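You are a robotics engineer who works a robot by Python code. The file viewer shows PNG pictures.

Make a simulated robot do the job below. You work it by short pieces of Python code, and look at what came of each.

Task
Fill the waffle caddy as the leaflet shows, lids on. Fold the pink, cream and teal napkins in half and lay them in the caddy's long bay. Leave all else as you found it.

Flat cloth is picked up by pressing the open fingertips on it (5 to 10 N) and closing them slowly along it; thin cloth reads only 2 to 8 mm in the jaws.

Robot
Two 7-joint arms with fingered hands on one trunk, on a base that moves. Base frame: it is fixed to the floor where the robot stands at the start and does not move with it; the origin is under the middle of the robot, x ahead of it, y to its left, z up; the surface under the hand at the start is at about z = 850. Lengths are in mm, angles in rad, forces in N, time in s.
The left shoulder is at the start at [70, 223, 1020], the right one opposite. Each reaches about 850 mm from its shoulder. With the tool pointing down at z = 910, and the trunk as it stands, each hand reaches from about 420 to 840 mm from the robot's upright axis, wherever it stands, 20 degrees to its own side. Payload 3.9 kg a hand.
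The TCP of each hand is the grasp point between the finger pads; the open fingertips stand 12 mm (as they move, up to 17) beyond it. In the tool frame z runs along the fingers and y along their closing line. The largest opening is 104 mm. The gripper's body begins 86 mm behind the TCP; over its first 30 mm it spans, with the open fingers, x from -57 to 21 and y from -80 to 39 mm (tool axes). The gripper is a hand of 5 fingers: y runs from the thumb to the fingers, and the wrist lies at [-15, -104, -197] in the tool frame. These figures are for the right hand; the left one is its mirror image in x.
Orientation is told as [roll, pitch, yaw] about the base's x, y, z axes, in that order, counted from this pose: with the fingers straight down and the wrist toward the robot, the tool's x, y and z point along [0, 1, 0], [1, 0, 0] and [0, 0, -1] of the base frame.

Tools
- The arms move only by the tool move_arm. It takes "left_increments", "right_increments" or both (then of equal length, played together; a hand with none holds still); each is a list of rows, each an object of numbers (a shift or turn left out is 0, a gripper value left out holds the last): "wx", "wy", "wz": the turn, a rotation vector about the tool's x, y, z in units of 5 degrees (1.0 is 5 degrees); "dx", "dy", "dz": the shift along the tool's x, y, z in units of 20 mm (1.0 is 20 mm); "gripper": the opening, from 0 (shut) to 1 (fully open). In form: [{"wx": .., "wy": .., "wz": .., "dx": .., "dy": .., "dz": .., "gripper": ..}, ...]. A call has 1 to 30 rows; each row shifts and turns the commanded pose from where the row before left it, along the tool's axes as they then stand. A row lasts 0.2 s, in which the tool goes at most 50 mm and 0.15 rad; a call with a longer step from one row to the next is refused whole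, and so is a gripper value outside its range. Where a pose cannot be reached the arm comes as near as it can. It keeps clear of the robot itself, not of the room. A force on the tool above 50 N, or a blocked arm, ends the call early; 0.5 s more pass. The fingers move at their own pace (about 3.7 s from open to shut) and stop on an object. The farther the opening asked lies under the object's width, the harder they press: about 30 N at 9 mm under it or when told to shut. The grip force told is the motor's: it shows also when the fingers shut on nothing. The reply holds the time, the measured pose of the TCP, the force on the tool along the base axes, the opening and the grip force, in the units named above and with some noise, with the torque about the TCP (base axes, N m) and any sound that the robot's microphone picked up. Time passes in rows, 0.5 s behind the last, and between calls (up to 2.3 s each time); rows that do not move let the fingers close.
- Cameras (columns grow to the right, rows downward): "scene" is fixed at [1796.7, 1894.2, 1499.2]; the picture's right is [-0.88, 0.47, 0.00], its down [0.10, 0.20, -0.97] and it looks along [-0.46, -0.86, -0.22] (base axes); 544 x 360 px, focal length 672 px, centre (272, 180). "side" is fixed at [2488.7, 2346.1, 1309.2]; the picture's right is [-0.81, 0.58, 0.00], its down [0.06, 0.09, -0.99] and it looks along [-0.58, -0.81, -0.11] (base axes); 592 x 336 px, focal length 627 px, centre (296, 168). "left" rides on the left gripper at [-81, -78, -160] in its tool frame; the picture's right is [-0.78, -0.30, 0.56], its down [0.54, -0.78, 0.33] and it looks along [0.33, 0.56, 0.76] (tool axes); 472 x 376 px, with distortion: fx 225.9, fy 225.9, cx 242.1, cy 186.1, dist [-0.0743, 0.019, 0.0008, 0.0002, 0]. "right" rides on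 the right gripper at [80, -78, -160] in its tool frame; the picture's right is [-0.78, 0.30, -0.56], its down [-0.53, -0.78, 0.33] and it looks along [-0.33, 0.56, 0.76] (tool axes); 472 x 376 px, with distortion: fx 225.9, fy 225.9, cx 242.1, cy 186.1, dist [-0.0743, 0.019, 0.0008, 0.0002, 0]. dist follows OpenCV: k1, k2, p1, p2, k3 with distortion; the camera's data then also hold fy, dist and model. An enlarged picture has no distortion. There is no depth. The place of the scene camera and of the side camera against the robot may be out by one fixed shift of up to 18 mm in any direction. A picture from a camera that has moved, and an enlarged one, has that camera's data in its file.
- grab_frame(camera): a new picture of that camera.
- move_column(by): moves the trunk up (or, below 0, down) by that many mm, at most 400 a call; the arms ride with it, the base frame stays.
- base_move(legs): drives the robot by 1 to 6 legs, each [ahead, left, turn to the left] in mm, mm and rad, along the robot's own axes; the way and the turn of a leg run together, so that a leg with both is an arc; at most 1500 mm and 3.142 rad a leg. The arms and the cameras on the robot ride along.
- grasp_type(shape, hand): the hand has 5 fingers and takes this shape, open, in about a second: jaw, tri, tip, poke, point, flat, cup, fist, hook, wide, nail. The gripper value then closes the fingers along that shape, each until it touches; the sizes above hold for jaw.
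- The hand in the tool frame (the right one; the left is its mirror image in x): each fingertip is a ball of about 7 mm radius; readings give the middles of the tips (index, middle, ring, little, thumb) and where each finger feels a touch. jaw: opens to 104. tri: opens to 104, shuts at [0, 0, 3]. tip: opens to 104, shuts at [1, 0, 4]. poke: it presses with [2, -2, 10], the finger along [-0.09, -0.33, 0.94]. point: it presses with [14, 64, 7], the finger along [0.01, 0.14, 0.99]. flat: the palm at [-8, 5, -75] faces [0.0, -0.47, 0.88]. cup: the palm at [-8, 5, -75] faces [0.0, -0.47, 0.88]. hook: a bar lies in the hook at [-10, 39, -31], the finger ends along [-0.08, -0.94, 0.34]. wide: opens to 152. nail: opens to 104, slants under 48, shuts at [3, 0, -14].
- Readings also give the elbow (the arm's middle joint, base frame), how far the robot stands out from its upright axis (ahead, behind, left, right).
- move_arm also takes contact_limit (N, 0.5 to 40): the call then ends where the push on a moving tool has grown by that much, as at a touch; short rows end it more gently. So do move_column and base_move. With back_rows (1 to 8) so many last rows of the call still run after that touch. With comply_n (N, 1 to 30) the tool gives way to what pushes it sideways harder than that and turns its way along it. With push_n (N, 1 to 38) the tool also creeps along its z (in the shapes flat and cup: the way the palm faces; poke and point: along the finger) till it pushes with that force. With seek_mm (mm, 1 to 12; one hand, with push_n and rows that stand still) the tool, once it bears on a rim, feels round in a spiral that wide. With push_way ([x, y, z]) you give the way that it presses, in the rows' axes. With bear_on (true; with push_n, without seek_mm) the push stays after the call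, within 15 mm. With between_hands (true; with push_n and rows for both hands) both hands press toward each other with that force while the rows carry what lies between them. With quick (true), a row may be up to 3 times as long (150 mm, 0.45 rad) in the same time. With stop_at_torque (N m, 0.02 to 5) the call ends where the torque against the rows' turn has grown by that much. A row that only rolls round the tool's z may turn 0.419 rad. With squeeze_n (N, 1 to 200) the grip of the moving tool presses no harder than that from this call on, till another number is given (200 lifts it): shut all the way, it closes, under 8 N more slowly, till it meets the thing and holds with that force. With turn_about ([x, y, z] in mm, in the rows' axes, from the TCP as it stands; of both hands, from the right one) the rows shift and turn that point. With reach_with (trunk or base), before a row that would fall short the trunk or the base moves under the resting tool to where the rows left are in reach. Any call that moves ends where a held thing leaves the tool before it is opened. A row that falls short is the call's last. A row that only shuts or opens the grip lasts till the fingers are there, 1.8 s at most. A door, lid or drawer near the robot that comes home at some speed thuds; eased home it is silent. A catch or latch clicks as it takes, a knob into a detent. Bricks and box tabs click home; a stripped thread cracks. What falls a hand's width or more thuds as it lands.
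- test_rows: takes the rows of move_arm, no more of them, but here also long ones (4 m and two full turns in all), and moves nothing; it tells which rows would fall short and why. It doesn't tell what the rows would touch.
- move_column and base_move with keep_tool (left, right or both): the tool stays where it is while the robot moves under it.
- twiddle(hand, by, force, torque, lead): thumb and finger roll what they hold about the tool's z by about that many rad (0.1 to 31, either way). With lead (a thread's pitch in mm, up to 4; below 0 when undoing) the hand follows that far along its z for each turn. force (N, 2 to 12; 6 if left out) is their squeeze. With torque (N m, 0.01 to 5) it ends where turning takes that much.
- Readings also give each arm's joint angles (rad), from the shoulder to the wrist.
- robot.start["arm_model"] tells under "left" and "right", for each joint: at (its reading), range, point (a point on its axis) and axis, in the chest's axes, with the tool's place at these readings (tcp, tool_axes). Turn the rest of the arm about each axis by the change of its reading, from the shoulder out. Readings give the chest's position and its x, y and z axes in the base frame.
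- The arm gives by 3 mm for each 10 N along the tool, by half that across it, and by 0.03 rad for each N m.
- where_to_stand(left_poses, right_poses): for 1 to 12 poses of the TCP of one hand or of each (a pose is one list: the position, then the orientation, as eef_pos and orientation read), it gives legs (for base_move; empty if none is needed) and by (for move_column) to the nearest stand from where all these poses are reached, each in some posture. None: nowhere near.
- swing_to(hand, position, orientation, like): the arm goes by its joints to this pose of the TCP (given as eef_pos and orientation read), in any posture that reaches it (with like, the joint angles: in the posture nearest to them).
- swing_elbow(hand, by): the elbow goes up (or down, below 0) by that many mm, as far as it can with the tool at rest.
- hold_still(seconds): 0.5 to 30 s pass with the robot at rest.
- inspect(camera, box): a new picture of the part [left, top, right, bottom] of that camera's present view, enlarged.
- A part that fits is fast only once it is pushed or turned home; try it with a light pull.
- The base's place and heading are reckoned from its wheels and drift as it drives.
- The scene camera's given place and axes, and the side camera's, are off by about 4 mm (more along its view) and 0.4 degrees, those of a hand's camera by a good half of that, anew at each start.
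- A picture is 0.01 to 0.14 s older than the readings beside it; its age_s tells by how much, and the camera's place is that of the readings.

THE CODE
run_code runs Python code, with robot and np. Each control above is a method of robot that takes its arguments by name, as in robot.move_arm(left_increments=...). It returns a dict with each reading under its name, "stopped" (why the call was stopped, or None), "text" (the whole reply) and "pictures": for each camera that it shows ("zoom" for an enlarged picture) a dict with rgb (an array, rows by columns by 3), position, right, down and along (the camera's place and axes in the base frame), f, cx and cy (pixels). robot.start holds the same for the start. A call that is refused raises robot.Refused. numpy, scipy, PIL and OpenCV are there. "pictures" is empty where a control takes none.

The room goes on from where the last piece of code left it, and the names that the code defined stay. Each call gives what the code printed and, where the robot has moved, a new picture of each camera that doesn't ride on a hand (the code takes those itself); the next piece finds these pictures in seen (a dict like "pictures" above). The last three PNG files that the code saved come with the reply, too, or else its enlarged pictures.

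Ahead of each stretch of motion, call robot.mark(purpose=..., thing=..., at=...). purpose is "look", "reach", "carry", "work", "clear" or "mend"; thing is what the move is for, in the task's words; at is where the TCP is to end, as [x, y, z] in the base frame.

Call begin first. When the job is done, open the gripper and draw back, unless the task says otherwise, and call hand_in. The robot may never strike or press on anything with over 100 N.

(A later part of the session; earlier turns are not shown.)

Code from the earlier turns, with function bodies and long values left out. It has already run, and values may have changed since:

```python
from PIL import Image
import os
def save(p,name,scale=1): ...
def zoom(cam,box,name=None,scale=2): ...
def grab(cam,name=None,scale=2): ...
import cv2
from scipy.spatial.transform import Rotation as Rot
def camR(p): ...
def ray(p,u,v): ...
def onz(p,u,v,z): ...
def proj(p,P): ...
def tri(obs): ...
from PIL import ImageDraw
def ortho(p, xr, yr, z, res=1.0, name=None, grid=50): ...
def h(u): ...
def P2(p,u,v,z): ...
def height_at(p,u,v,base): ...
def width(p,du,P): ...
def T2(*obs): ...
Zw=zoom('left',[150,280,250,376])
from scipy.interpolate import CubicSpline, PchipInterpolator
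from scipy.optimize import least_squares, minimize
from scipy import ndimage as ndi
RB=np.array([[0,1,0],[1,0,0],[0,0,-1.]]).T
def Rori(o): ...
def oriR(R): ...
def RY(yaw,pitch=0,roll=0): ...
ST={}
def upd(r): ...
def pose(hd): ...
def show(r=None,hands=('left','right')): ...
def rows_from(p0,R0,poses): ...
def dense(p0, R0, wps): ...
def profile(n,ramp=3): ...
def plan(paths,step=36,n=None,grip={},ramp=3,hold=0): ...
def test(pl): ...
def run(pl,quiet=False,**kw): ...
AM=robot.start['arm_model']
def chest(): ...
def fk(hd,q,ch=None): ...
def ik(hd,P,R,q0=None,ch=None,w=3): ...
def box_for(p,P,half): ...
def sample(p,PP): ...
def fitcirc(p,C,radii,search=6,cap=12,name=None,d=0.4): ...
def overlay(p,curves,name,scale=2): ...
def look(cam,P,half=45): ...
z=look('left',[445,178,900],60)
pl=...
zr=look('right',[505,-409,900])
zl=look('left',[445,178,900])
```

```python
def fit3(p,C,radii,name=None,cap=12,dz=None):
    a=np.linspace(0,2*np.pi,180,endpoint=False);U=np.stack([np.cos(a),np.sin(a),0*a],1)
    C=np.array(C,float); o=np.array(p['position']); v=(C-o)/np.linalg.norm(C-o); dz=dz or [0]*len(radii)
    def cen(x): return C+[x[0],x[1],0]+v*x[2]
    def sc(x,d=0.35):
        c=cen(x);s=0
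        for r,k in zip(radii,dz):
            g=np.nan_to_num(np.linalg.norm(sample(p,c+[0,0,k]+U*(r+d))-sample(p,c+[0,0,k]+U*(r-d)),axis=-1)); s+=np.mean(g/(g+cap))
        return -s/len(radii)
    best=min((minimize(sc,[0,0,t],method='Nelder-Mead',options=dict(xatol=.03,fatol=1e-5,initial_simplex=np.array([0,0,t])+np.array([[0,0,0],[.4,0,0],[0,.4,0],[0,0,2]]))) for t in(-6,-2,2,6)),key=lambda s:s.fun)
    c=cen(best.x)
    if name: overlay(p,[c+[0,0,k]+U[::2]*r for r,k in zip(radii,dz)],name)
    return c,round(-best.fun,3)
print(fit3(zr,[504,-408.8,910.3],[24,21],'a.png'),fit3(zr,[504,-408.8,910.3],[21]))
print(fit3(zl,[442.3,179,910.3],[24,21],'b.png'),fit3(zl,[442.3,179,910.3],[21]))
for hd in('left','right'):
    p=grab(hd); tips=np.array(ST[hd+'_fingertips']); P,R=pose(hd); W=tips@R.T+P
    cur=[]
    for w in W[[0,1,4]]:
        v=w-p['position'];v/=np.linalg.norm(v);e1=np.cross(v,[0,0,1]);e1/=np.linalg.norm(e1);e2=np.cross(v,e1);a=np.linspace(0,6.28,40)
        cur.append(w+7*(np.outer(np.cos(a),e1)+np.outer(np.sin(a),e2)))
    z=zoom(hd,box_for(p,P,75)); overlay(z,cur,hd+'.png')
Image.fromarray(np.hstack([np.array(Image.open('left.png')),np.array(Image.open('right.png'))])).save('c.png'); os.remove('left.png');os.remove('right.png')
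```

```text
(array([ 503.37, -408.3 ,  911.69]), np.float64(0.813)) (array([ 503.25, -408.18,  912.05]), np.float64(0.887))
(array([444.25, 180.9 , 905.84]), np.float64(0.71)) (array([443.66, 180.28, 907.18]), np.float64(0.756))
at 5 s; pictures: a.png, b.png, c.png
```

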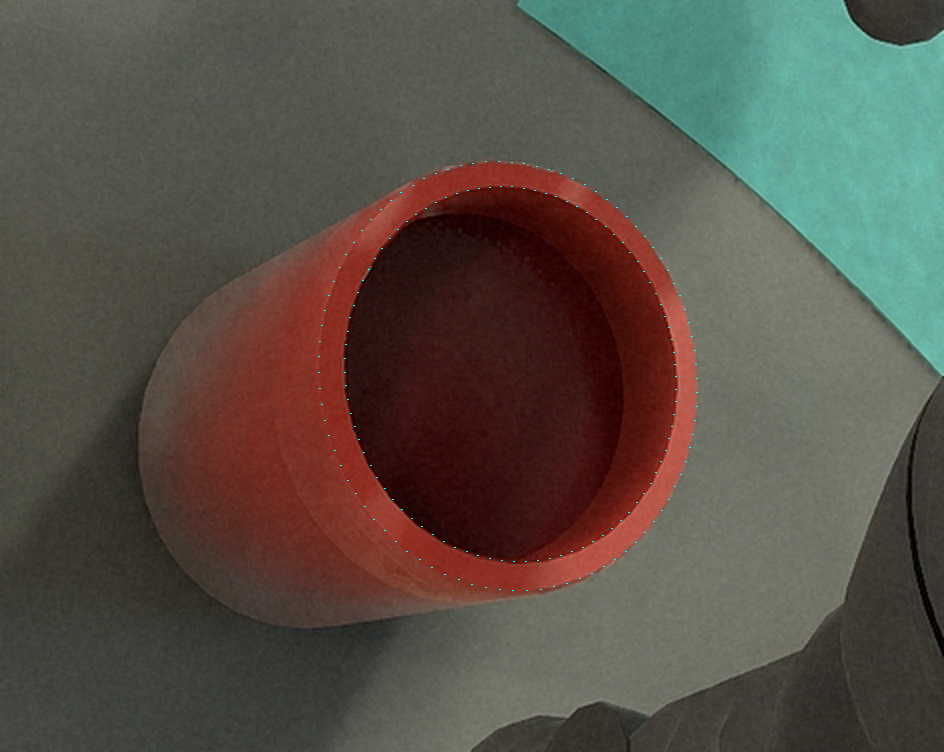

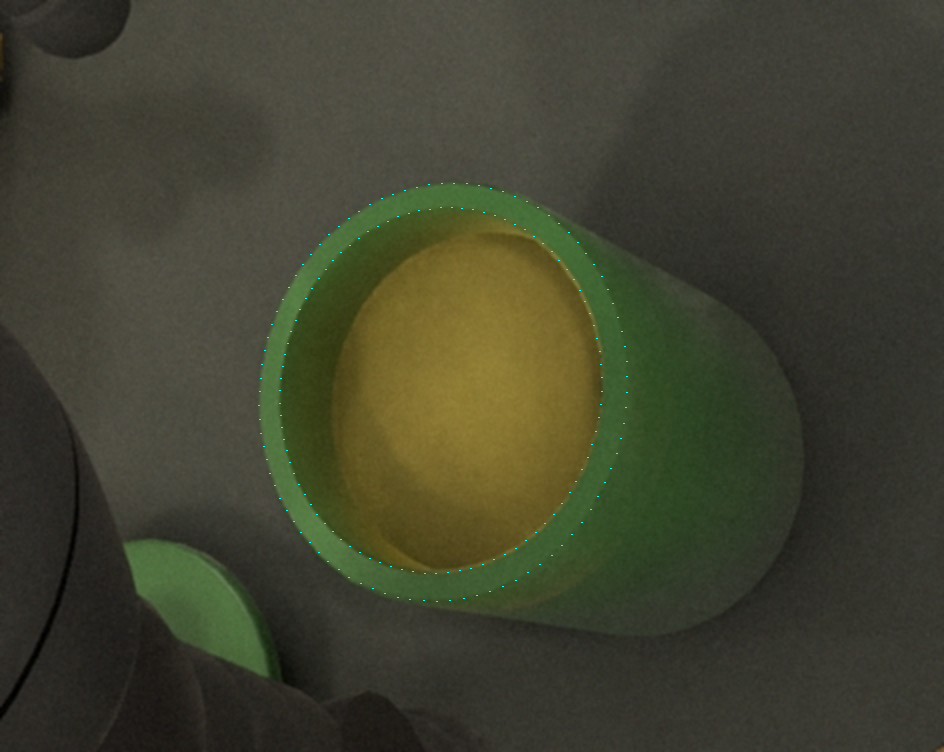

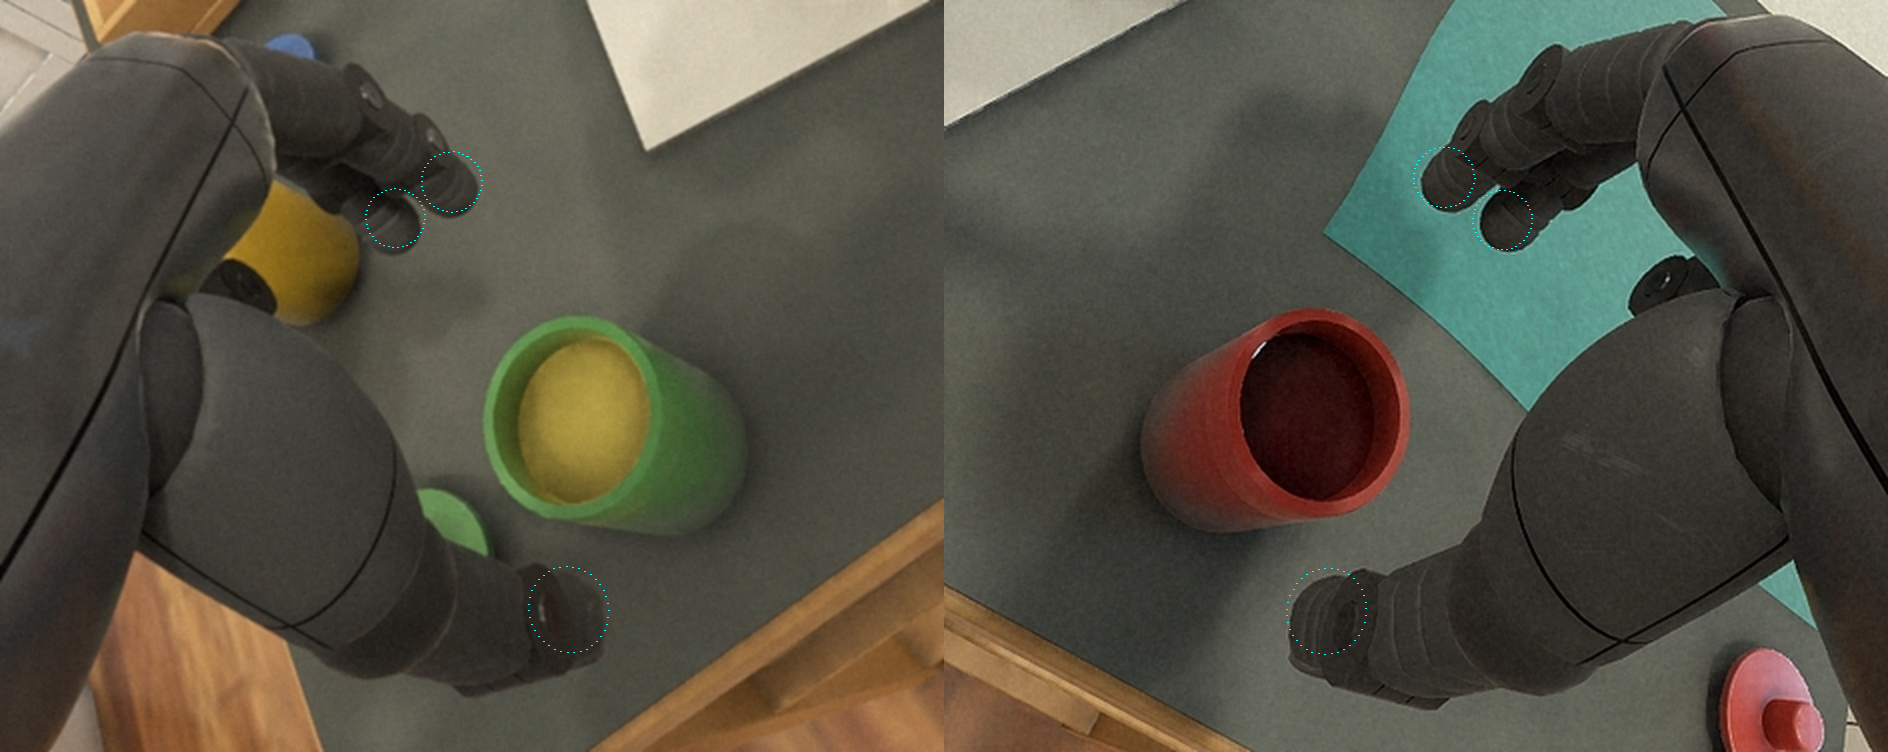

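```python
for i in range(3):
    r=robot.grab_frame(camera='right'); print(r.get('right_eef_pos'),r.get('right_orientation'),r['pictures']['right']['position'])
pl=plan({'left':[([443.5,180,893],RY(-5))],'right':[([503.7,-408.5,893],RY(10))]},grip={'left':68,'right':68},step=20)
r=run(pl)
r=upd(robot.move_arm(left_increments=[dict(gripper=0.3)],right_increments=[dict(gripper=0.3)],squeeze_n=18)); show(r)
print(ST['right_fingertips'],ST['left_fingertips'])
```

```text
None None [ 413.5 -342.2 1111.1]
None None [ 413.5 -342.2 1111.1]
None None [ 413.5 -342.2 1111.1]
   left joints allow a turn about the tool's z of : [4.014, -2.269]
   right joints allow a turn about the tool's z of : [2.967, -2.967]
left [443.7 179.1 892.8] ori [ 0.   -0.11 -4.58] F [0.0, 0.0, 0.1] T [0.0, 0.01, -0.01] open 68.9 grip 0.1 q [2.079, 1.025, -1.613, 2.356, 1.208, -1.412, 1.292] elbow [249.0, 492.0, 1074.0]
right [ 503.9 -408.2  892.6] ori [-0.11  0.17 10.2 ] F [0.0, 0.0, 0.1] T [0.0, 0.02, 0.01] open 66.6 grip 0.0 q [-0.056, 1.873, 0.276, 1.881, 1.684, -0.852, 0.269] elbow [115.0, -534.0, 1114.0]
t 6.6 base [-2.9, 2.6, -0.001] chest [32.1, -0.9, 1027.3] out [580.0, 430.0, 560.0, 610.0]
   left_mean force : [0.13, 0.14, 0.22]
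   left_touch : [[-6.6, 20.8, 4.1], [6.8, 19.2, 4.0], None, None, [-0.6, -24.8, 2.8]]
   right_mean force : [0.27, -0.07, 0.23]
   right_touch : [[8.0, 23.2, 3.5], [-7.4, 21.7, 4.4], None, None, [0.3, -23.6, 2.5]]
   left joints allow a turn about the tool's z of : [4.014, -2.269]
   right joints allow a turn about the tool's z of : [2.967, -2.967]
left [443.9 179.  893. ] ori [ 0.   -0.17 -4.7 ] F [0.5, -0.1, 0.1] T [0.0, -0.01, -0.01] open 37.2 grip 18.3 q [2.079, 1.025, -1.613, 2.356, 1.208, -1.412, 1.292] elbow [249.0, 492.0, 1074.0]
right [ 504.1 -408.2  892.8] ori [-0.11  0.11 10.2 ] F [0.3, 0.0, 0.1] T [-0.01, -0.01, 0.01] open 38.2 grip 17.9 q [-0.054, 1.873, 0.276, 1.881, 1.684, -0.852, 0.271] elbow [115.0, -534.0, 1114.0]
t 8.1 base [-2.9, 2.6, -0.001] chest [32.3, -0.8, 1027.3] out [570.0, 430.0, 560.0, 610.0]
[[9.5, 27.2, 3.4], [-9.4, 26.2, 3.7], [-23.7, -8.0, -61.2], [-35.7, -6.6, -67.0], [-0.4, -29.8, 3.1]] [[-7.8, 24.7, 4.3], [9.5, 24.1, 3.8], [24.1, -6.6, -61.3], [36.2, -8.3, -67.3], [0.5, -29.7, 1.7]]
at 8 s; pictures: scene, side
```

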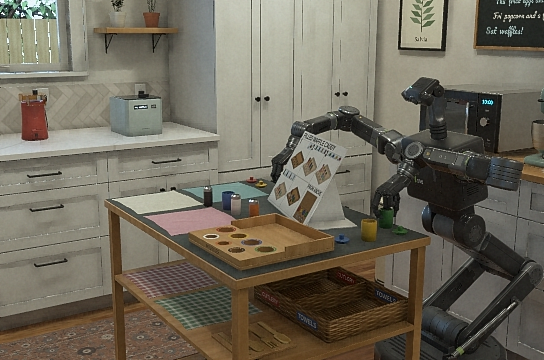

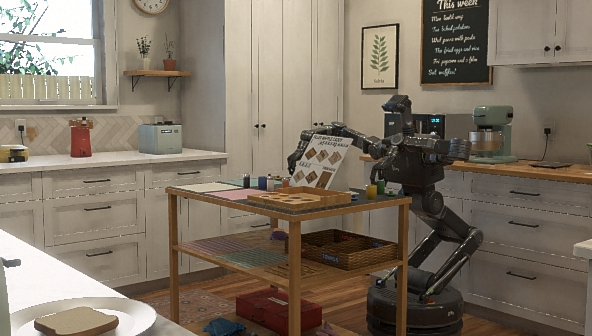

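```python
def inhand(hd,guess,radii,name=None,half=55,dz=None,search=4):
    P,R=pose(hd); C=P+R@np.array(guess,float); z=look(hd,C,half)
    c,s=fitcirc(z,C,radii,search=search); c3,s3=fit3(z,c,radii,name,dz=dz)
    return R.T@(c-P),round(s,3),R.T@(c3-P),s3
print(inhand('right',[0,0,-17.5],[24,21],'a.png')); print(inhand('left',[0,0,-17.5],[24,21],'b.png'))
robot.mark(purpose='carry',thing='red cup and green cup',at=[971,48,902])
r=upd(robot.move_column(by=150)); show(r); print(ST['chest axes'],ST['trunk travel left (down, up)'])
```

```text
(array([ -0.64,   0.58, -17.5 ]), np.float64(0.614), array([  0.32,  -0.79, -20.06]), np.float64(0.677))
(array([  0.35,  -1.67, -17.51]), np.float64(0.491), array([  1.8 ,   0.47, -13.91]), np.float64(0.54))
   left_touch : [[-8.4, 21.2, 4.1], [7.2, 19.7, 3.8], None, None, [-0.2, -26.1, 3.7]]
   right_touch : [[8.4, 23.4, 3.9], [-6.7, 21.3, 4.3], None, None, [-0.2, -24.1, 3.1]]
left [ 444.4  179.  1042.3] ori [-0.11 -0.4  -4.7 ] F [-0.1, 0.0, -1.9] T [-0.01, -0.04, 0.0] open 36.1 grip 16.5 q [1.36, 0.904, -1.077, 2.19, 1.028, -1.606, 1.063] elbow [232.0, 470.0, 1140.0]
right [ 504.6 -409.  1041.5] ori [ 0.   -0.29 10.2 ] F [0.0, -0.1, -1.3] T [-0.01, 0.04, 0.0] open 37.4 grip 18.0 q [-0.525, 2.021, 0.415, 1.71, 1.801, -0.702, 0.204] elbow [114.0, -514.0, 1301.0]
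t 10.5 base [-2.9, 2.6, -0.001] chest [-19.1, -1.0, 1184.1] out [570.0, 370.0, 540.0, 590.0]
[[0.9994, 0.0001, -0.0339], [0.0, 1.0, 0.0009], [0.0339, -0.0009, 0.9994]] [-298.0, 93.0]
at 11 s; pictures: scene, side, a.png, b.png
```

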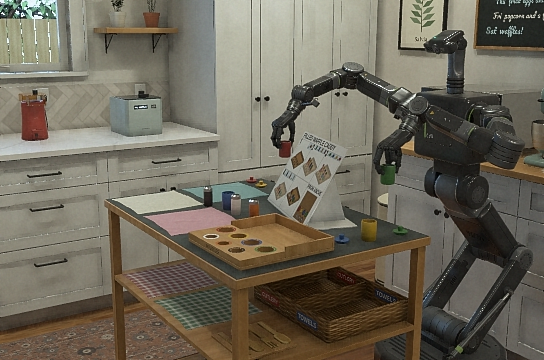

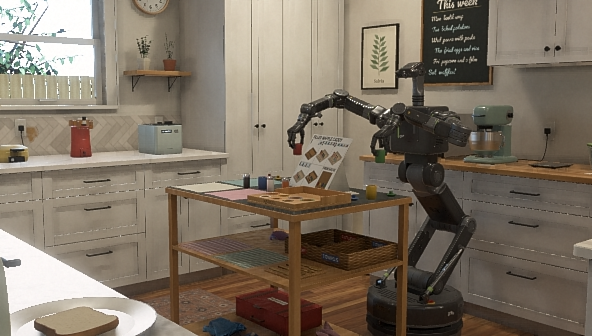

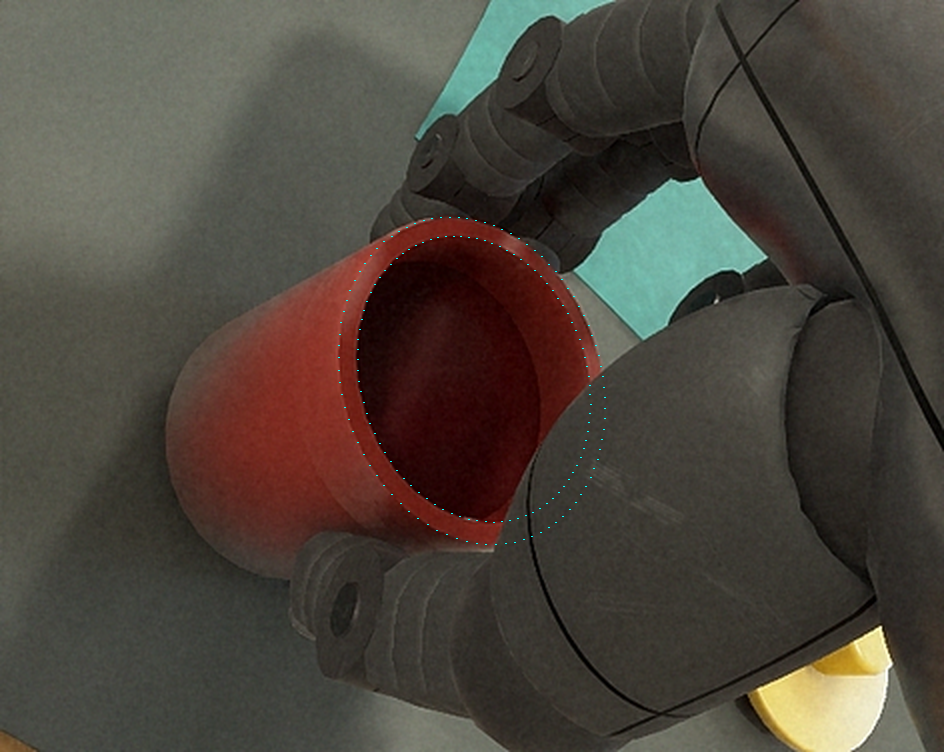

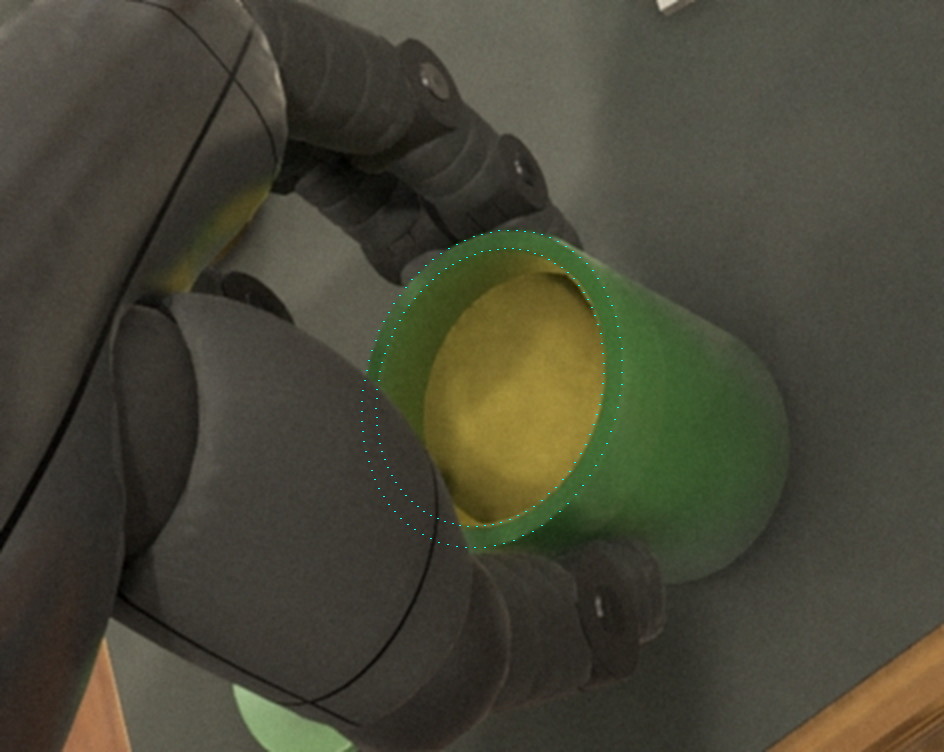

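```python
def chest_at(x,y,hdg,lev):
    ox=np.interp(lev,[0,150],[35,-16]);z=np.interp(lev,[0,150],[1027.3,1184]);pit=np.radians(np.interp(lev,[0,150],[12.1,1.95]))
    Rz=Rot.from_euler('z',hdg,degrees=True).as_matrix()
    return np.array([x,y,0])+Rz@np.array([ox,-3.5,z]),Rz@Rot.from_euler('y',pit).as_matrix()
QN={'right':[0.0,1.5,0.0,1.9,1.5,-1.0,0.5],'left':[1.36,0.9,-1.08,2.19,1.03,-1.6,1.06]}
def reach(hd,P,yaw,st,pitch=0,roll=0):
    q,e,m=ik(hd,np.array(P,float),RY(yaw,pitch,roll),QN[hd],chest_at(*st),w=6); return q,e,m
for st in [(800,730,-85,150),(800,730,-85,50),(760,720,-75,100),(720,720,-70,50),(850,730,-90,100)]:
    print(st)
    for hd,n,P,ys in [('right','red hole',[972,48,902],(20,40,60)),('right','yellow hole',[965,124,902],(20,40,60)),('right','yellow cup',[581,265,893],(-10,10,30)),('right','green lid',[447,257,867],(-20,0,20)),('left','green hole',[952,275,902],(-10,-30,-50))]:
        print('  ',hd,n,[(y,)+tuple(round(float(v),2) for v in reach(hd,P,st[2]+y,st)[1:]) for y in ys])
```

```text
(800, 730, -85, 150)
   right red hole [(20, 17.4, 0.01), (40, 24.39, 0.06), (60, 41.85, 0.1)]
   right yellow hole [(20, 0.03, 0.32), (40, 0.02, 0.35), (60, 0.04, 0.3)]
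   right yellow cup [(-10, 0.02, 0.35), (10, 0.01, 0.38), (30, 0.0, 0.47)]
   right green lid [(-20, 0.0, 0.48), (0, 0.0, 0.54), (20, 0.0, 0.65)]
   left green hole [(-10, 0.0, 0.46), (-30, 0.0, 0.51), (-50, 0.0, 0.6)]
(800, 730, -85, 50)
   right red hole [(20, 0.09, 0.19), (40, 0.17, 0.18), (60, 11.42, 0.09)]
   right yellow hole [(20, 0.01, 0.4), (40, 0.0, 0.43), (60, 0.01, 0.42)]
   right yellow cup [(-10, 0.04, 0.18), (10, 0.04, 0.22), (30, 0.02, 0.31)]
   right green lid [(-20, 0.03, 0.29), (0, 0.02, 0.36), (20, 0.0, 0.47)]
   left green hole [(-10, 0.02, 0.31), (-30, 0.02, 0.35), (-50, 0.0, 0.44)]
(760, 720, -75, 100)
   right red hole [(20, 0.02, 0.37), (40, 0.04, 0.35), (60, 11.67, 0.1)]
   right yellow hole [(20, 0.0, 0.45), (40, 0.0, 0.46), (60, 0.0, 0.45)]
   right yellow cup [(-10, 0.05, 0.09), (10, 0.05, 0.14), (30, 0.03, 0.24)]
   right green lid [(-20, 0.04, 0.2), (0, 0.03, 0.28), (20, 0.01, 0.4)]
   left green hole [(-10, 0.0, 0.46), (-30, 0.0, 0.49), (-50, 0.0, 0.57)]
(720, 720, -70, 50)
   right red hole [(20, 0.01, 0.44), (40, 0.01, 0.43), (60, 4.6, 0.12)]
   right yellow hole [(20, 0.0, 0.47), (40, 0.0, 0.5), (60, 0.0, 0.47)]
   right yellow cup [(-10, 6.28, 0.0), (10, 0.06, 0.03), (30, 0.05, 0.13)]
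   right green lid [(-20, 0.06, 0.05), (0, 0.05, 0.14), (20, 0.03, 0.26)]
   left green hole [(-10, 0.0, 0.45), (-30, 0.0, 0.5), (-50, 0.0, 0.58)]
(850, 730, -90, 100)
   right red hole [(20, 0.25, 0.1), (40, 1.59, 0.06), (60, 18.18, 0.07)]
   right yellow hole [(20, 0.01, 0.38), (40, 0.01, 0.42), (60, 0.01, 0.41)]
   right yellow cup [(-10, 0.02, 0.32), (10, 0.01, 0.37), (30, 0.0, 0.46)]
   right green lid [(-20, 0.0, 0.5), (0, 0.0, 0.56), (20, 0.0, 0.68)]
   left green hole [(-10, 0.02, 0.33), (-30, 0.01, 0.37), (-50, 0.0, 0.46)]
at 11 s; pictures: none, as the robot has not moved
```

```python
res=[]
for lev in (150,100):
  for x in (780,840,900):
    for hdg in (-60,-70,-80):
        y=330+(x-385)*0.075+335; st=(x,y,hdg,lev); ms=[]
        for hd,n,P,ya in [('right','red hole',[972,48,902],25),('right','yellow cup',[581,265,893],20),('right','green lid',[447,257,867],0),('left','green hole',[952,275,902],-30)]:
            q,e,m=reach(hd,P,hdg+ya,st); ms.append(round(float(m if e<1 else -e/100),2))
        res.append((min(ms),st,ms))
for r_ in sorted(res,reverse=True)[:10]: print(r_)
```

```text
(0.42, (900, 703.625, -80, 150), [0.55, 0.42, 0.65, 0.54])
(0.4, (900, 703.625, -70, 150), [0.8, 0.4, 0.58, 0.6])
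(0.35, (900, 703.625, -60, 150), [0.79, 0.42, 0.35, 0.39])
(0.33, (900, 703.625, -70, 100), [0.67, 0.33, 0.52, 0.48])
(0.33, (900, 703.625, -80, 100), [0.59, 0.33, 0.56, 0.45])
(0.31, (840, 699.125, -80, 150), [0.44, 0.31, 0.49, 0.46])
(0.27, (840, 699.125, -60, 150), [0.8, 0.27, 0.41, 0.55])
(0.27, (840, 699.125, -70, 150), [0.67, 0.27, 0.46, 0.59])
(0.25, (780, 694.625, -80, 150), [0.27, 0.25, 0.36, 0.43])
(0.23, (900, 703.625, -60, 100), [0.67, 0.36, 0.23, 0.38])
at 11 s; pictures: none, as the robot has not moved
```

```python
def leg_to(a,b):
    th=b[2]-a[2]; d=np.array(b[:2])-np.array(a[:2]); ang=-(a[2]+th/2)
    v=np.array([[np.cos(ang),-np.sin(ang)],[np.sin(ang),np.cos(ang)]])@d*(1 if abs(th)<1e-6 else (th/2)/np.sin(th/2))
    return [float(v[0]),float(v[1]),float(th)]
def legs_via(pts):
    a=list(ST['robot x, y, heading']);L=[];S=[]
    for b in pts:
        hd_=np.radians(b[2]); hd_=a[2]+(hd_-a[2]+np.pi)%(2*np.pi)-np.pi
        b=[b[0],b[1],hd_]; l=leg_to(a,b);L.append(l)
        p=np.array(a,float)
        for i in range(20):
            an=p[2]+l[2]/40; p+=np.array([l[0]*np.cos(an)-l[1]*np.sin(an),l[0]*np.sin(an)+l[1]*np.cos(an),l[2]])/20; S.append(p.copy())
        a=b
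    return L,np.array(S)
CART=np.array([[385,330],[1097,383],[1185,-618],[465,-683]],np.float32)
def cartdist(p): return -cv2.pointPolygonTest(CART,(float(p[0]),float(p[1])),True)
def carried(S,P):
    b=ST['robot x, y, heading']; rel=Rot.from_euler('z',-b[2]).apply(np.array(P)-[b[0],b[1],0])
    return np.array([Rot.from_euler('z',s[2]).apply(rel)+[s[0],s[1],0] for s in S])
L,S=legs_via([(30,330,-25),(400,715,-75),(910,715,-75)])
print(L,min(cartdist(s) for s in S))
print(np.hstack([S[3::4,:2],carried(S,pose('right')[0])[3::4,:2],carried(S,pose('left')[0])[3::4,:2]]).round())
r=upd(robot.base_move(legs=L[:1])); show(r)
```

```text
[[-39.21448778465558, 329.33518134164007, -0.4353323129985823], [-58.948462298634944, 548.1378039780652, -0.8726646259971647], [131.99771300228568, 492.6221714074248, 0.0]] 314.5969521647845
[[  -8.   69.  462. -385.  453.  206.]
 [  -7.  135.  422. -358.  464.  231.]
 [  -0.  201.  384. -328.  477.  256.]
 [  12.  266.  349. -294.  493.  279.]
 [  30.  330.  317. -257.  510.  301.]
 [  75.  431.  255. -197.  542.  319.]
 [ 136.  522.  204. -128.  577.  331.]
 [ 212.  602.  167.  -50.  614.  337.]
 [ 301.  667.  143.   32.  650.  336.]
 [ 400.  715.  134.  118.  687.  329.]
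 [ 502.  715.  236.  118.  789.  329.]
 [ 604.  715.  338.  118.  891.  329.]
 [ 706.  715.  440.  118.  993.  329.]
 [ 808.  715.  542.  118. 1095.  329.]
 [ 910.  715.  644.  118. 1197.  329.]]
   left_touch : [[-8.0, 20.6, 3.7], [7.6, 19.8, 4.2], None, None, [0.1, -26.1, 2.9]]
   right_touch : [[8.9, 22.9, 4.2], [-6.8, 20.9, 3.2], None, None, [1.2, -23.8, 3.2]]
left [ 512.9  300.4 1042.9] ori [ -0.11  -0.29 -30.08] F [0.1, 0.0, -1.6] T [0.01, 0.0, 0.0] open 36.4 grip 17.1 q [1.361, 0.904, -1.077, 2.19, 1.03, -1.607, 1.063] elbow [445.0, 653.0, 1141.0]
right [ 315.4 -256.3 1043. ] ori [ -0.11  -0.29 -15.13] F [-0.1, 0.1, -1.5] T [0.0, -0.01, -0.01] open 37.4 grip 17.8 q [-0.522, 2.021, 0.415, 1.712, 1.801, -0.702, 0.204] elbow [-83.0, -186.0, 1301.0]
t 13.2 base [33.7, 328.1, -0.443] chest [17.1, 336.2, 1184.1] out [570.0, 370.0, 540.0, 590.0]
at 13 s; pictures: scene, side
```

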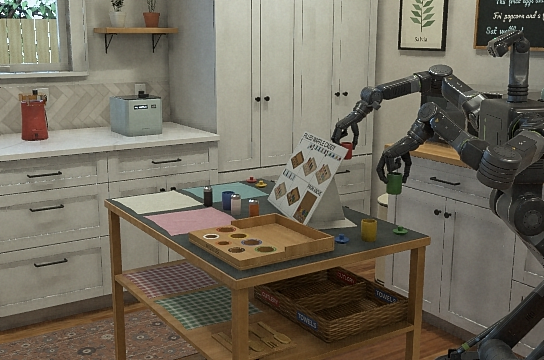

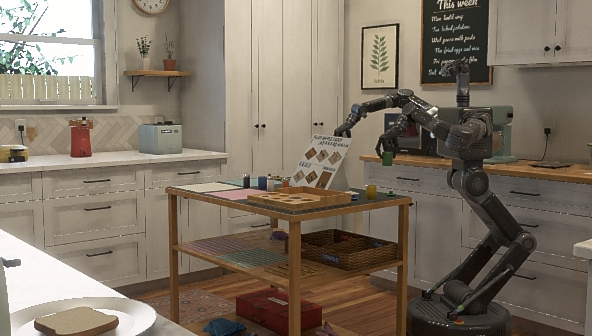

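```python
def rel(x,y,z):
    b=ST['robot x, y, heading']; return Rot.from_euler('z',b[2]).apply([x,y,z])+[b[0],b[1],0]
def hdg(): return np.degrees(ST['robot x, y, heading'][2])
pl=plan({'right':[(rel(450,-200,1030),RY(hdg()+25))]},step=36); r=test(pl)
r=run(pl)
L,S=legs_via([(130,570,-52),(420,745,-82),(700,745,-82),(910,715,-75)])
print(L,min(cartdist(s) for s in S))
print(np.hstack([S[3::4,:2],carried(S,pose('right')[0])[3::4,:2],carried(S,pose('left')[0])[3::4,:2],carried(S,rel(-370,0,0))[3::4,:2]]).round())
```

```text
every row is in reach
right fingertips at the last pose, as now bent (base frame): [[381.0, -37.0, 1025.0], [379.0, -55.0, 1025.0], [350.0, -71.0, 1095.0], [348.0, -83.0, 1100.0], [325.0, -46.0, 1026.0]]
   left_touch : [[-7.6, 20.9, 4.1], [7.4, 20.4, 3.9], None, None, [0.2, -25.6, 2.8]]
   right_touch : [[7.9, 22.4, 4.4], [-6.2, 20.7, 4.1], None, None, [0.9, -24.6, 2.9]]
   right joints allow a turn about the tool's z of : [1.571, 0.0]
right [ 354.7  -46.  1030. ] ori [ 0.29 -0.17 -0.17] F [0.2, -0.1, -1.6] T [0.0, 0.01, 0.02] open 37.4 grip 17.5 q [-0.583, 2.34, 0.511, 2.115, 1.499, -0.518, 0.794] elbow [-6.0, -153.0, 1365.0]
t 15.8 base [33.7, 328.1, -0.443] chest [17.3, 336.2, 1184.1] out [510.0, 370.0, 540.0, 530.0]
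[[-76.73994802710168, 251.26236836639671, -0.4645712110370513], [-48.32647408192635, 339.1856685620772, -0.5235987755982991], [38.96846826881827, 277.2750592476397, 0.0], [71.30934831799384, 199.92746707693988, 0.12217304763960346]] 340.8764593121056
[[  44.  380.  329.  -23.  518.  307. -274.  569.]
 [  59.  430.  305.    3.  524.  314. -241.  648.]
 [  78.  479.  284.   31.  531.  320. -200.  723.]
 [ 102.  526.  265.   61.  538.  326. -152.  795.]
 [ 130.  570.  249.   92.  546.  330.  -98.  862.]
 [ 180.  617.  249.  129.  569.  335.  -16.  931.]
 [ 235.  658.  252.  165.  592.  337.   72.  991.]
 [ 293.  694.  259.  202.  615.  337.  167. 1041.]
 [ 355.  723.  270.  237.  638.  334.  266. 1082.]
 [ 420.  745.  284.  271.  660.  329.  369. 1111.]
 [ 476.  745.  340.  271.  716.  329.  425. 1111.]
 [ 532.  745.  396.  271.  772.  329.  481. 1111.]
 [ 588.  745.  452.  271.  828.  329.  537. 1111.]
 [ 644.  745.  508.  271.  884.  329.  593. 1111.]
 [ 700.  745.  564.  271.  940.  329.  649. 1111.]
 [ 742.  737.  618.  260.  992.  327.  681. 1102.]
 [ 784.  730.  671.  250. 1044.  327.  714. 1093.]
 [ 826.  724.  725.  241. 1096.  327.  747. 1086.]
 [ 868.  719.  779.  234. 1147.  329.  781. 1079.]
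 [ 910.  715.  833.  228. 1199.  332.  814. 1072.]]
at 16 s; pictures: scene, side
```

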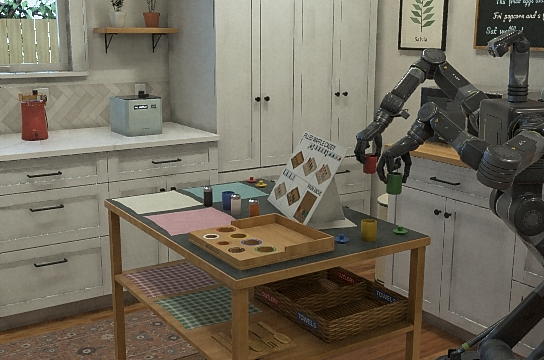

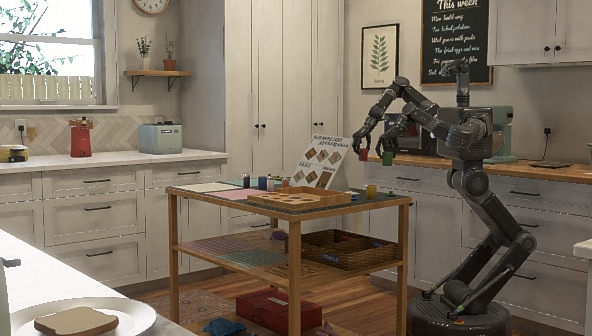

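```python
p=grab('left','a.png'); print(proj(p,[[520,1150,100],[520,1050,150],[520,1440,0]]))
grab('right','b.png')
save(Zw,'c.png',2)
```

```text
[[260.04 434.1 ]
 [266.85 421.24]
 [238.15 472.7 ]]
at 16 s; pictures: a.png, b.png, c.png
```

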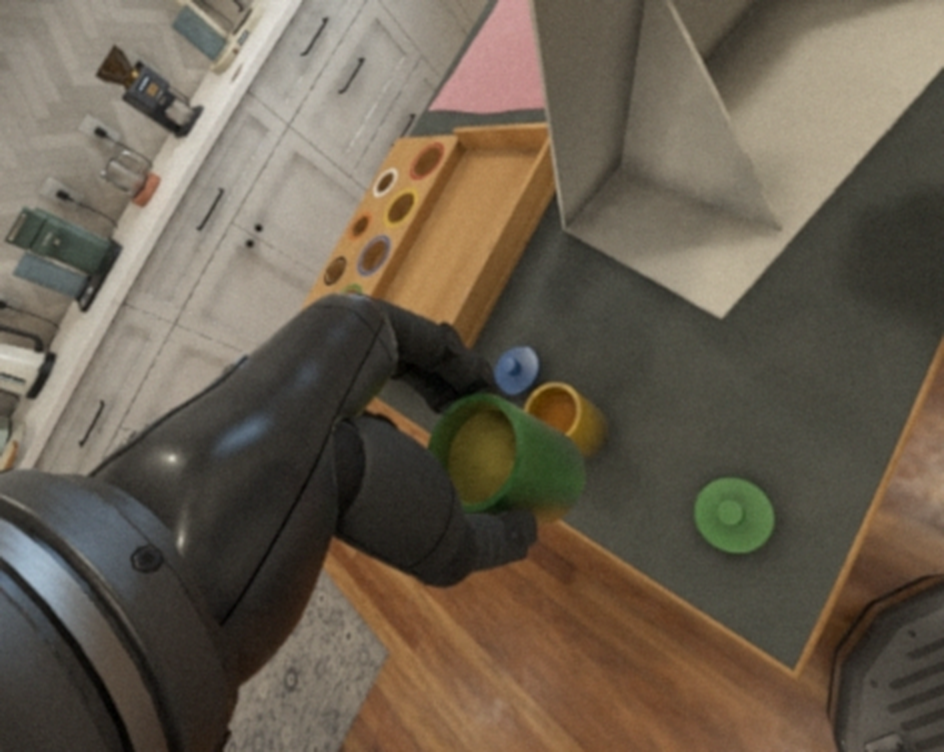

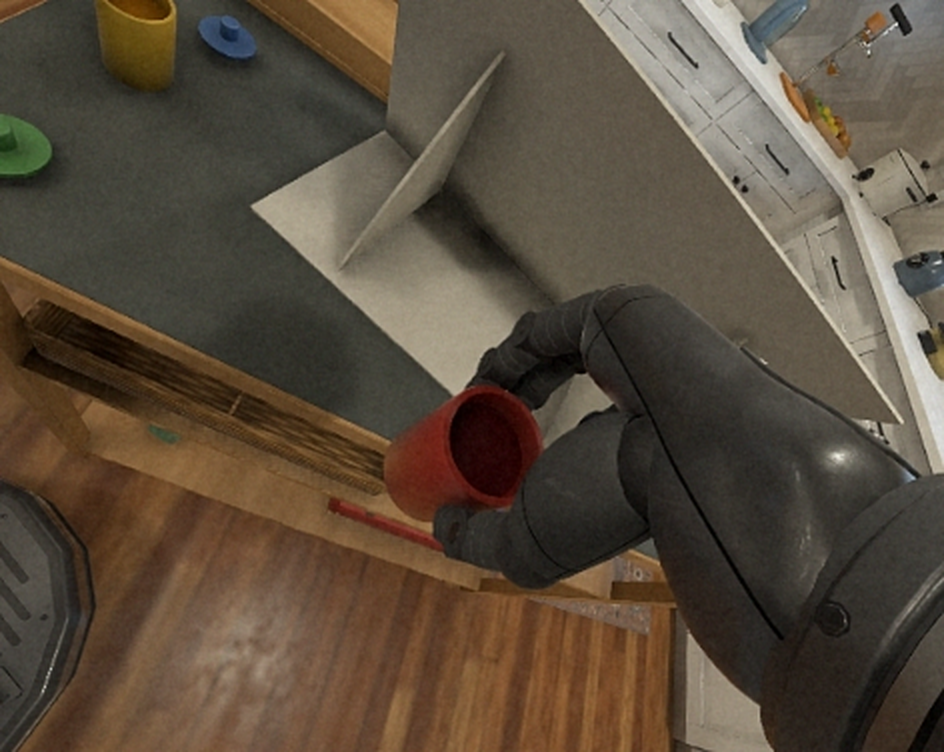

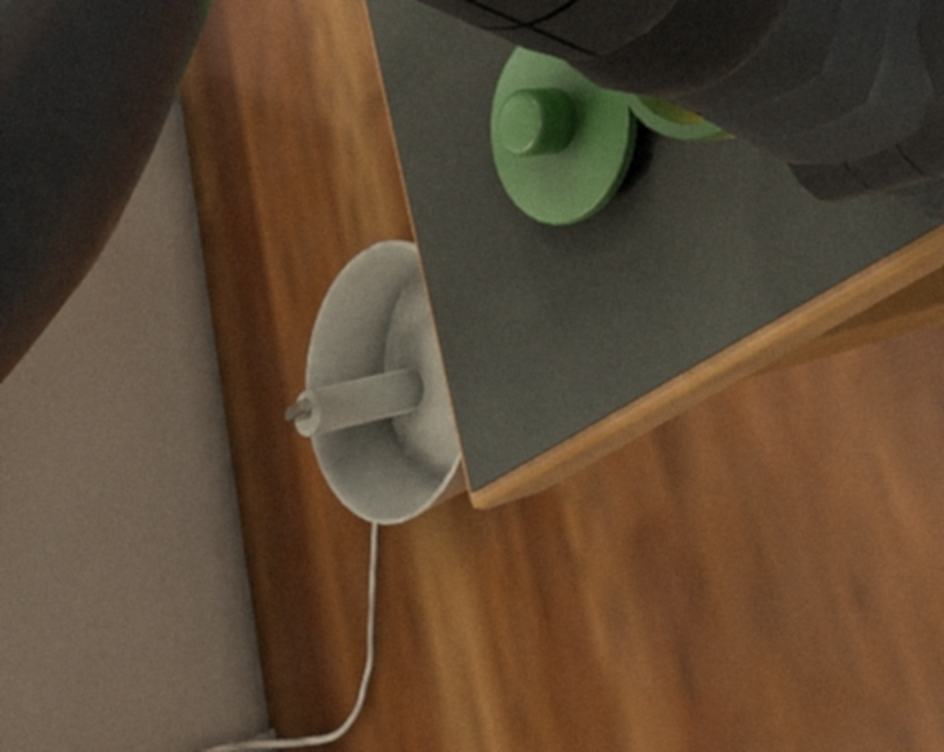

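```python
L,S=legs_via([(140,565,-55),(400,690,-88),(700,700,-86),(910,715,-75)])
print(L,min(cartdist(s) for s in S), carried(S,pose('right')[0])[40::5,:2].round().tolist())
r=upd(robot.base_move(legs=L)); show(r)
grab('left','a.png');grab('right','b.png')
```

```text
[[-72.4826087481767, 252.3671785677011, -0.5169310885968814], [-36.544271334266604, 290.2220854379998, -0.5759586531581284], [5.714781657925592, 300.12745709865675, 0.034906585039886195], [19.896255393457903, 209.9179295595097, 0.19198621771937674]] 335.90582527654755 [[231.0, 233.0], [310.0, 233.0], [389.0, 234.0], [468.0, 235.0], [547.0, 235.0], [622.0, 228.0], [697.0, 225.0], [773.0, 225.0]]
   left_touch : [[-6.8, 21.1, 4.1], [6.9, 19.9, 4.6], None, None, [-0.2, -26.0, 3.0]]
   right_touch : [[6.7, 23.2, 4.3], [-6.8, 20.8, 4.2], None, None, [-0.6, -23.5, 2.1]]
left [1211.9  321.2 1042.7] ori [ -0.17  -0.29 -80.67] F [-0.2, -0.1, -1.7] T [0.02, -0.04, 0.01] open 36.4 grip 16.7 q [1.363, 0.904, -1.077, 2.189, 1.03, -1.607, 1.063] elbow [1440.0, 597.0, 1141.0]
right [ 843.5  224.1 1029.7] ori [ -0.11   0.11 -50.82] F [-0.3, 0.4, -1.6] T [-0.06, -0.04, -0.01] open 36.9 grip 18.0 q [-0.583, 2.346, 0.511, 2.115, 1.499, -0.524, 0.796] elbow [533.0, 434.0, 1366.0]
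t 23.1 base [931.7, 710.1, -1.325] chest [925.1, 727.2, 1184.1] out [510.0, 370.0, 540.0, 530.0]
at 23 s; pictures: scene, side, a.png, b.png
```

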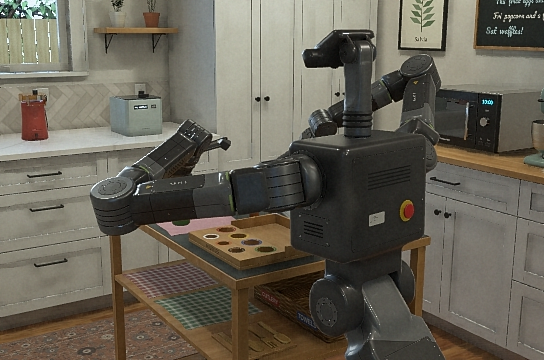

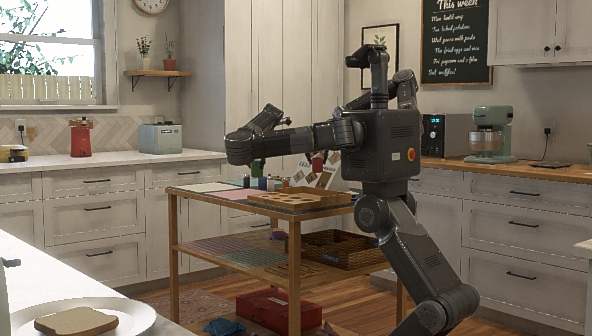

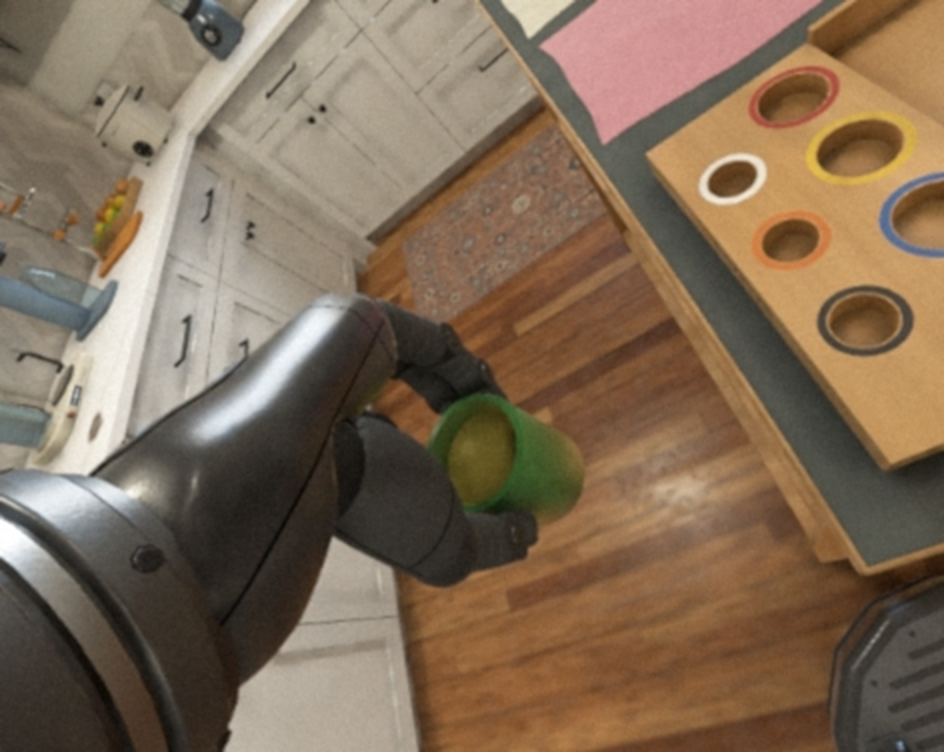

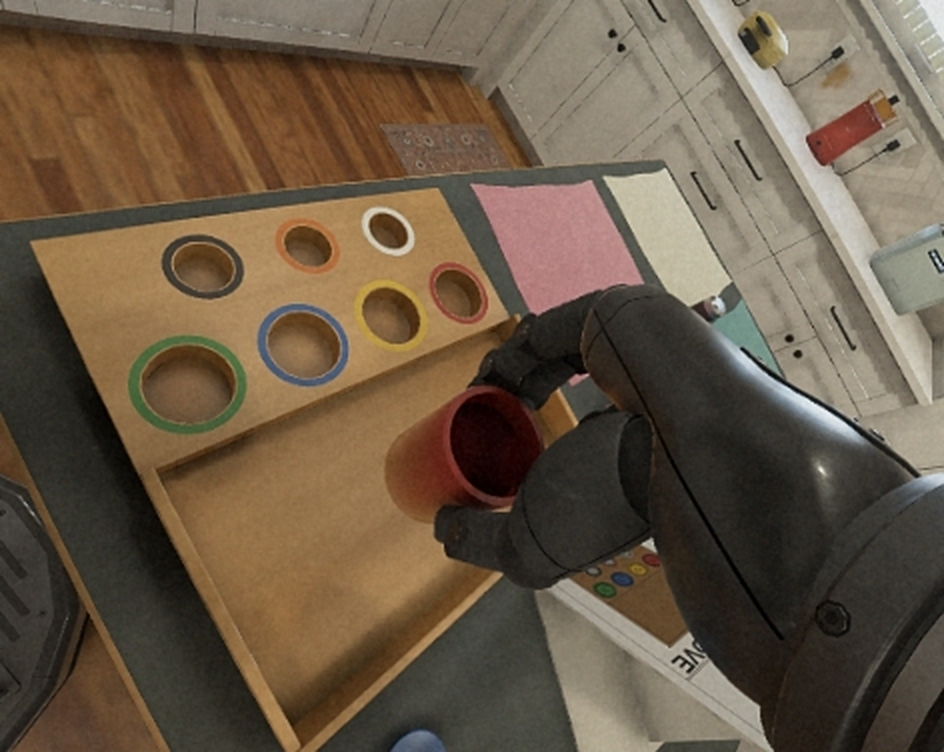

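```python
HOLE0=dict(red=[971.6,47.7],yellow=[965.5,124.1],blue=[958.1,198.9],green=[951.6,274.7],white=[1040.9,90.1],orange=[1034.1,166.1],black=[1027.6,242.3])
RING={k:(31.5 if k in('red','yellow','blue','green') else 24.6) for k in HOLE0}
ZD=879.3
pR=grab('right');pL=grab('left')
g={}
for k,(u,v) in dict(green=(188,384),blue=(303,344),yellow=(391,315),red=(458,293),black=(203,266),orange=(308,245),white=(388,231)).items():
    c0=P2(pR,u,v,ZD); z=look('right',c0,45); c,s=fitcirc(z,c0,[RING[k],RING[k]-5],search=3); c3,s3=fit3(z,c,[RING[k]],name='a.png' if k=='red' else None); g[k]=(z,c)
    print('R',k,c,round(s,2),c3,s3)
for k,(u,v) in dict(red=(794,97),yellow=(861,148),white=(733,179),orange=(791,240),black=(866,320)).items():
    c0=P2(pL,u,v,ZD); z=look('left',c0,45); c,s=fitcirc(z,c0,[RING[k],RING[k]-5],search=3); c3,s3=fit3(z,c,[RING[k]],name='b.png' if k=='yellow' else None)
    print('L',k,c,round(s,2),c3,s3,'tri',tri([(z,*proj(z,c)[0]),(g[k][0],*proj(g[k][0],g[k][1])[0])]))
print(inhand('right',[0,0,-17.5],[24,21])); print(inhand('left',[0,0,-17.5],[24,21]))
```

```text
R green [949.74 293.73 879.3 ] 0.73 [948.   294.4  884.52] 0.867
R blue [956.82 216.28 879.3 ] 0.8 [954.97 218.4  884.74] 0.894
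R yellow [963.97 138.83 879.3 ] 0.63 [961.77 142.66 885.09] 0.717
R red [970.79  61.27 879.3 ] 0.7 [968.84  66.5  885.06] 0.849
R black [1027.4   261.76  879.3 ] 0.89 [1025.12  262.82  883.51] 0.917
R orange [1034.58  184.42  879.3 ] 0.71 [1032.16  186.44  883.53] 0.778
R white [1041.68  106.93  879.3 ] 0.87 [1038.79  110.49  884.11] 0.912
L red [973.92  67.5  879.3 ] 0.67 [972.88  65.49 877.04] 0.837 tri (array([971.58,  60.47, 875.13]), [2.117838662093309, 2.117838662093526])
L yellow [966.17 143.03 879.3 ] 0.61 [965.24 141.58 877.28] 0.726 tri (array([964.5 , 138.84, 876.28]), [1.588228964168027, 1.5882289641680232])
L white [1042.73  112.38  879.3 ] 0.72 [1041.89  110.16  876.5 ] 0.913 tri (array([1042.07,  107.78,  876.95]), [2.0379039620713444, 2.0379039620714146])
L orange [1035.09  187.93  879.3 ] 0.58 [1034.32  186.44  876.54] 0.734 tri (array([1034.73,  185.42,  877.92]), [1.4742252080847245, 1.4742252080847376])
L black [1027.3   263.55  879.3 ] 0.72 [1026.62  262.69  876.55] 0.909 tri (array([1027.27,  262.57,  878.96]), [0.8532498776812079, 0.8532498776813373])
(array([  1.82,   0.35, -17.5 ]), np.float64(0.624), array([  2.16,  -0.1 , -18.45]), np.float64(0.622))
(array([ -0.48,  -2.7 , -17.51]), np.float64(0.493), array([  1.5 ,  -0.15, -13.47]), np.float64(0.551))
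at 23 s; pictures: a.png, b.png
```

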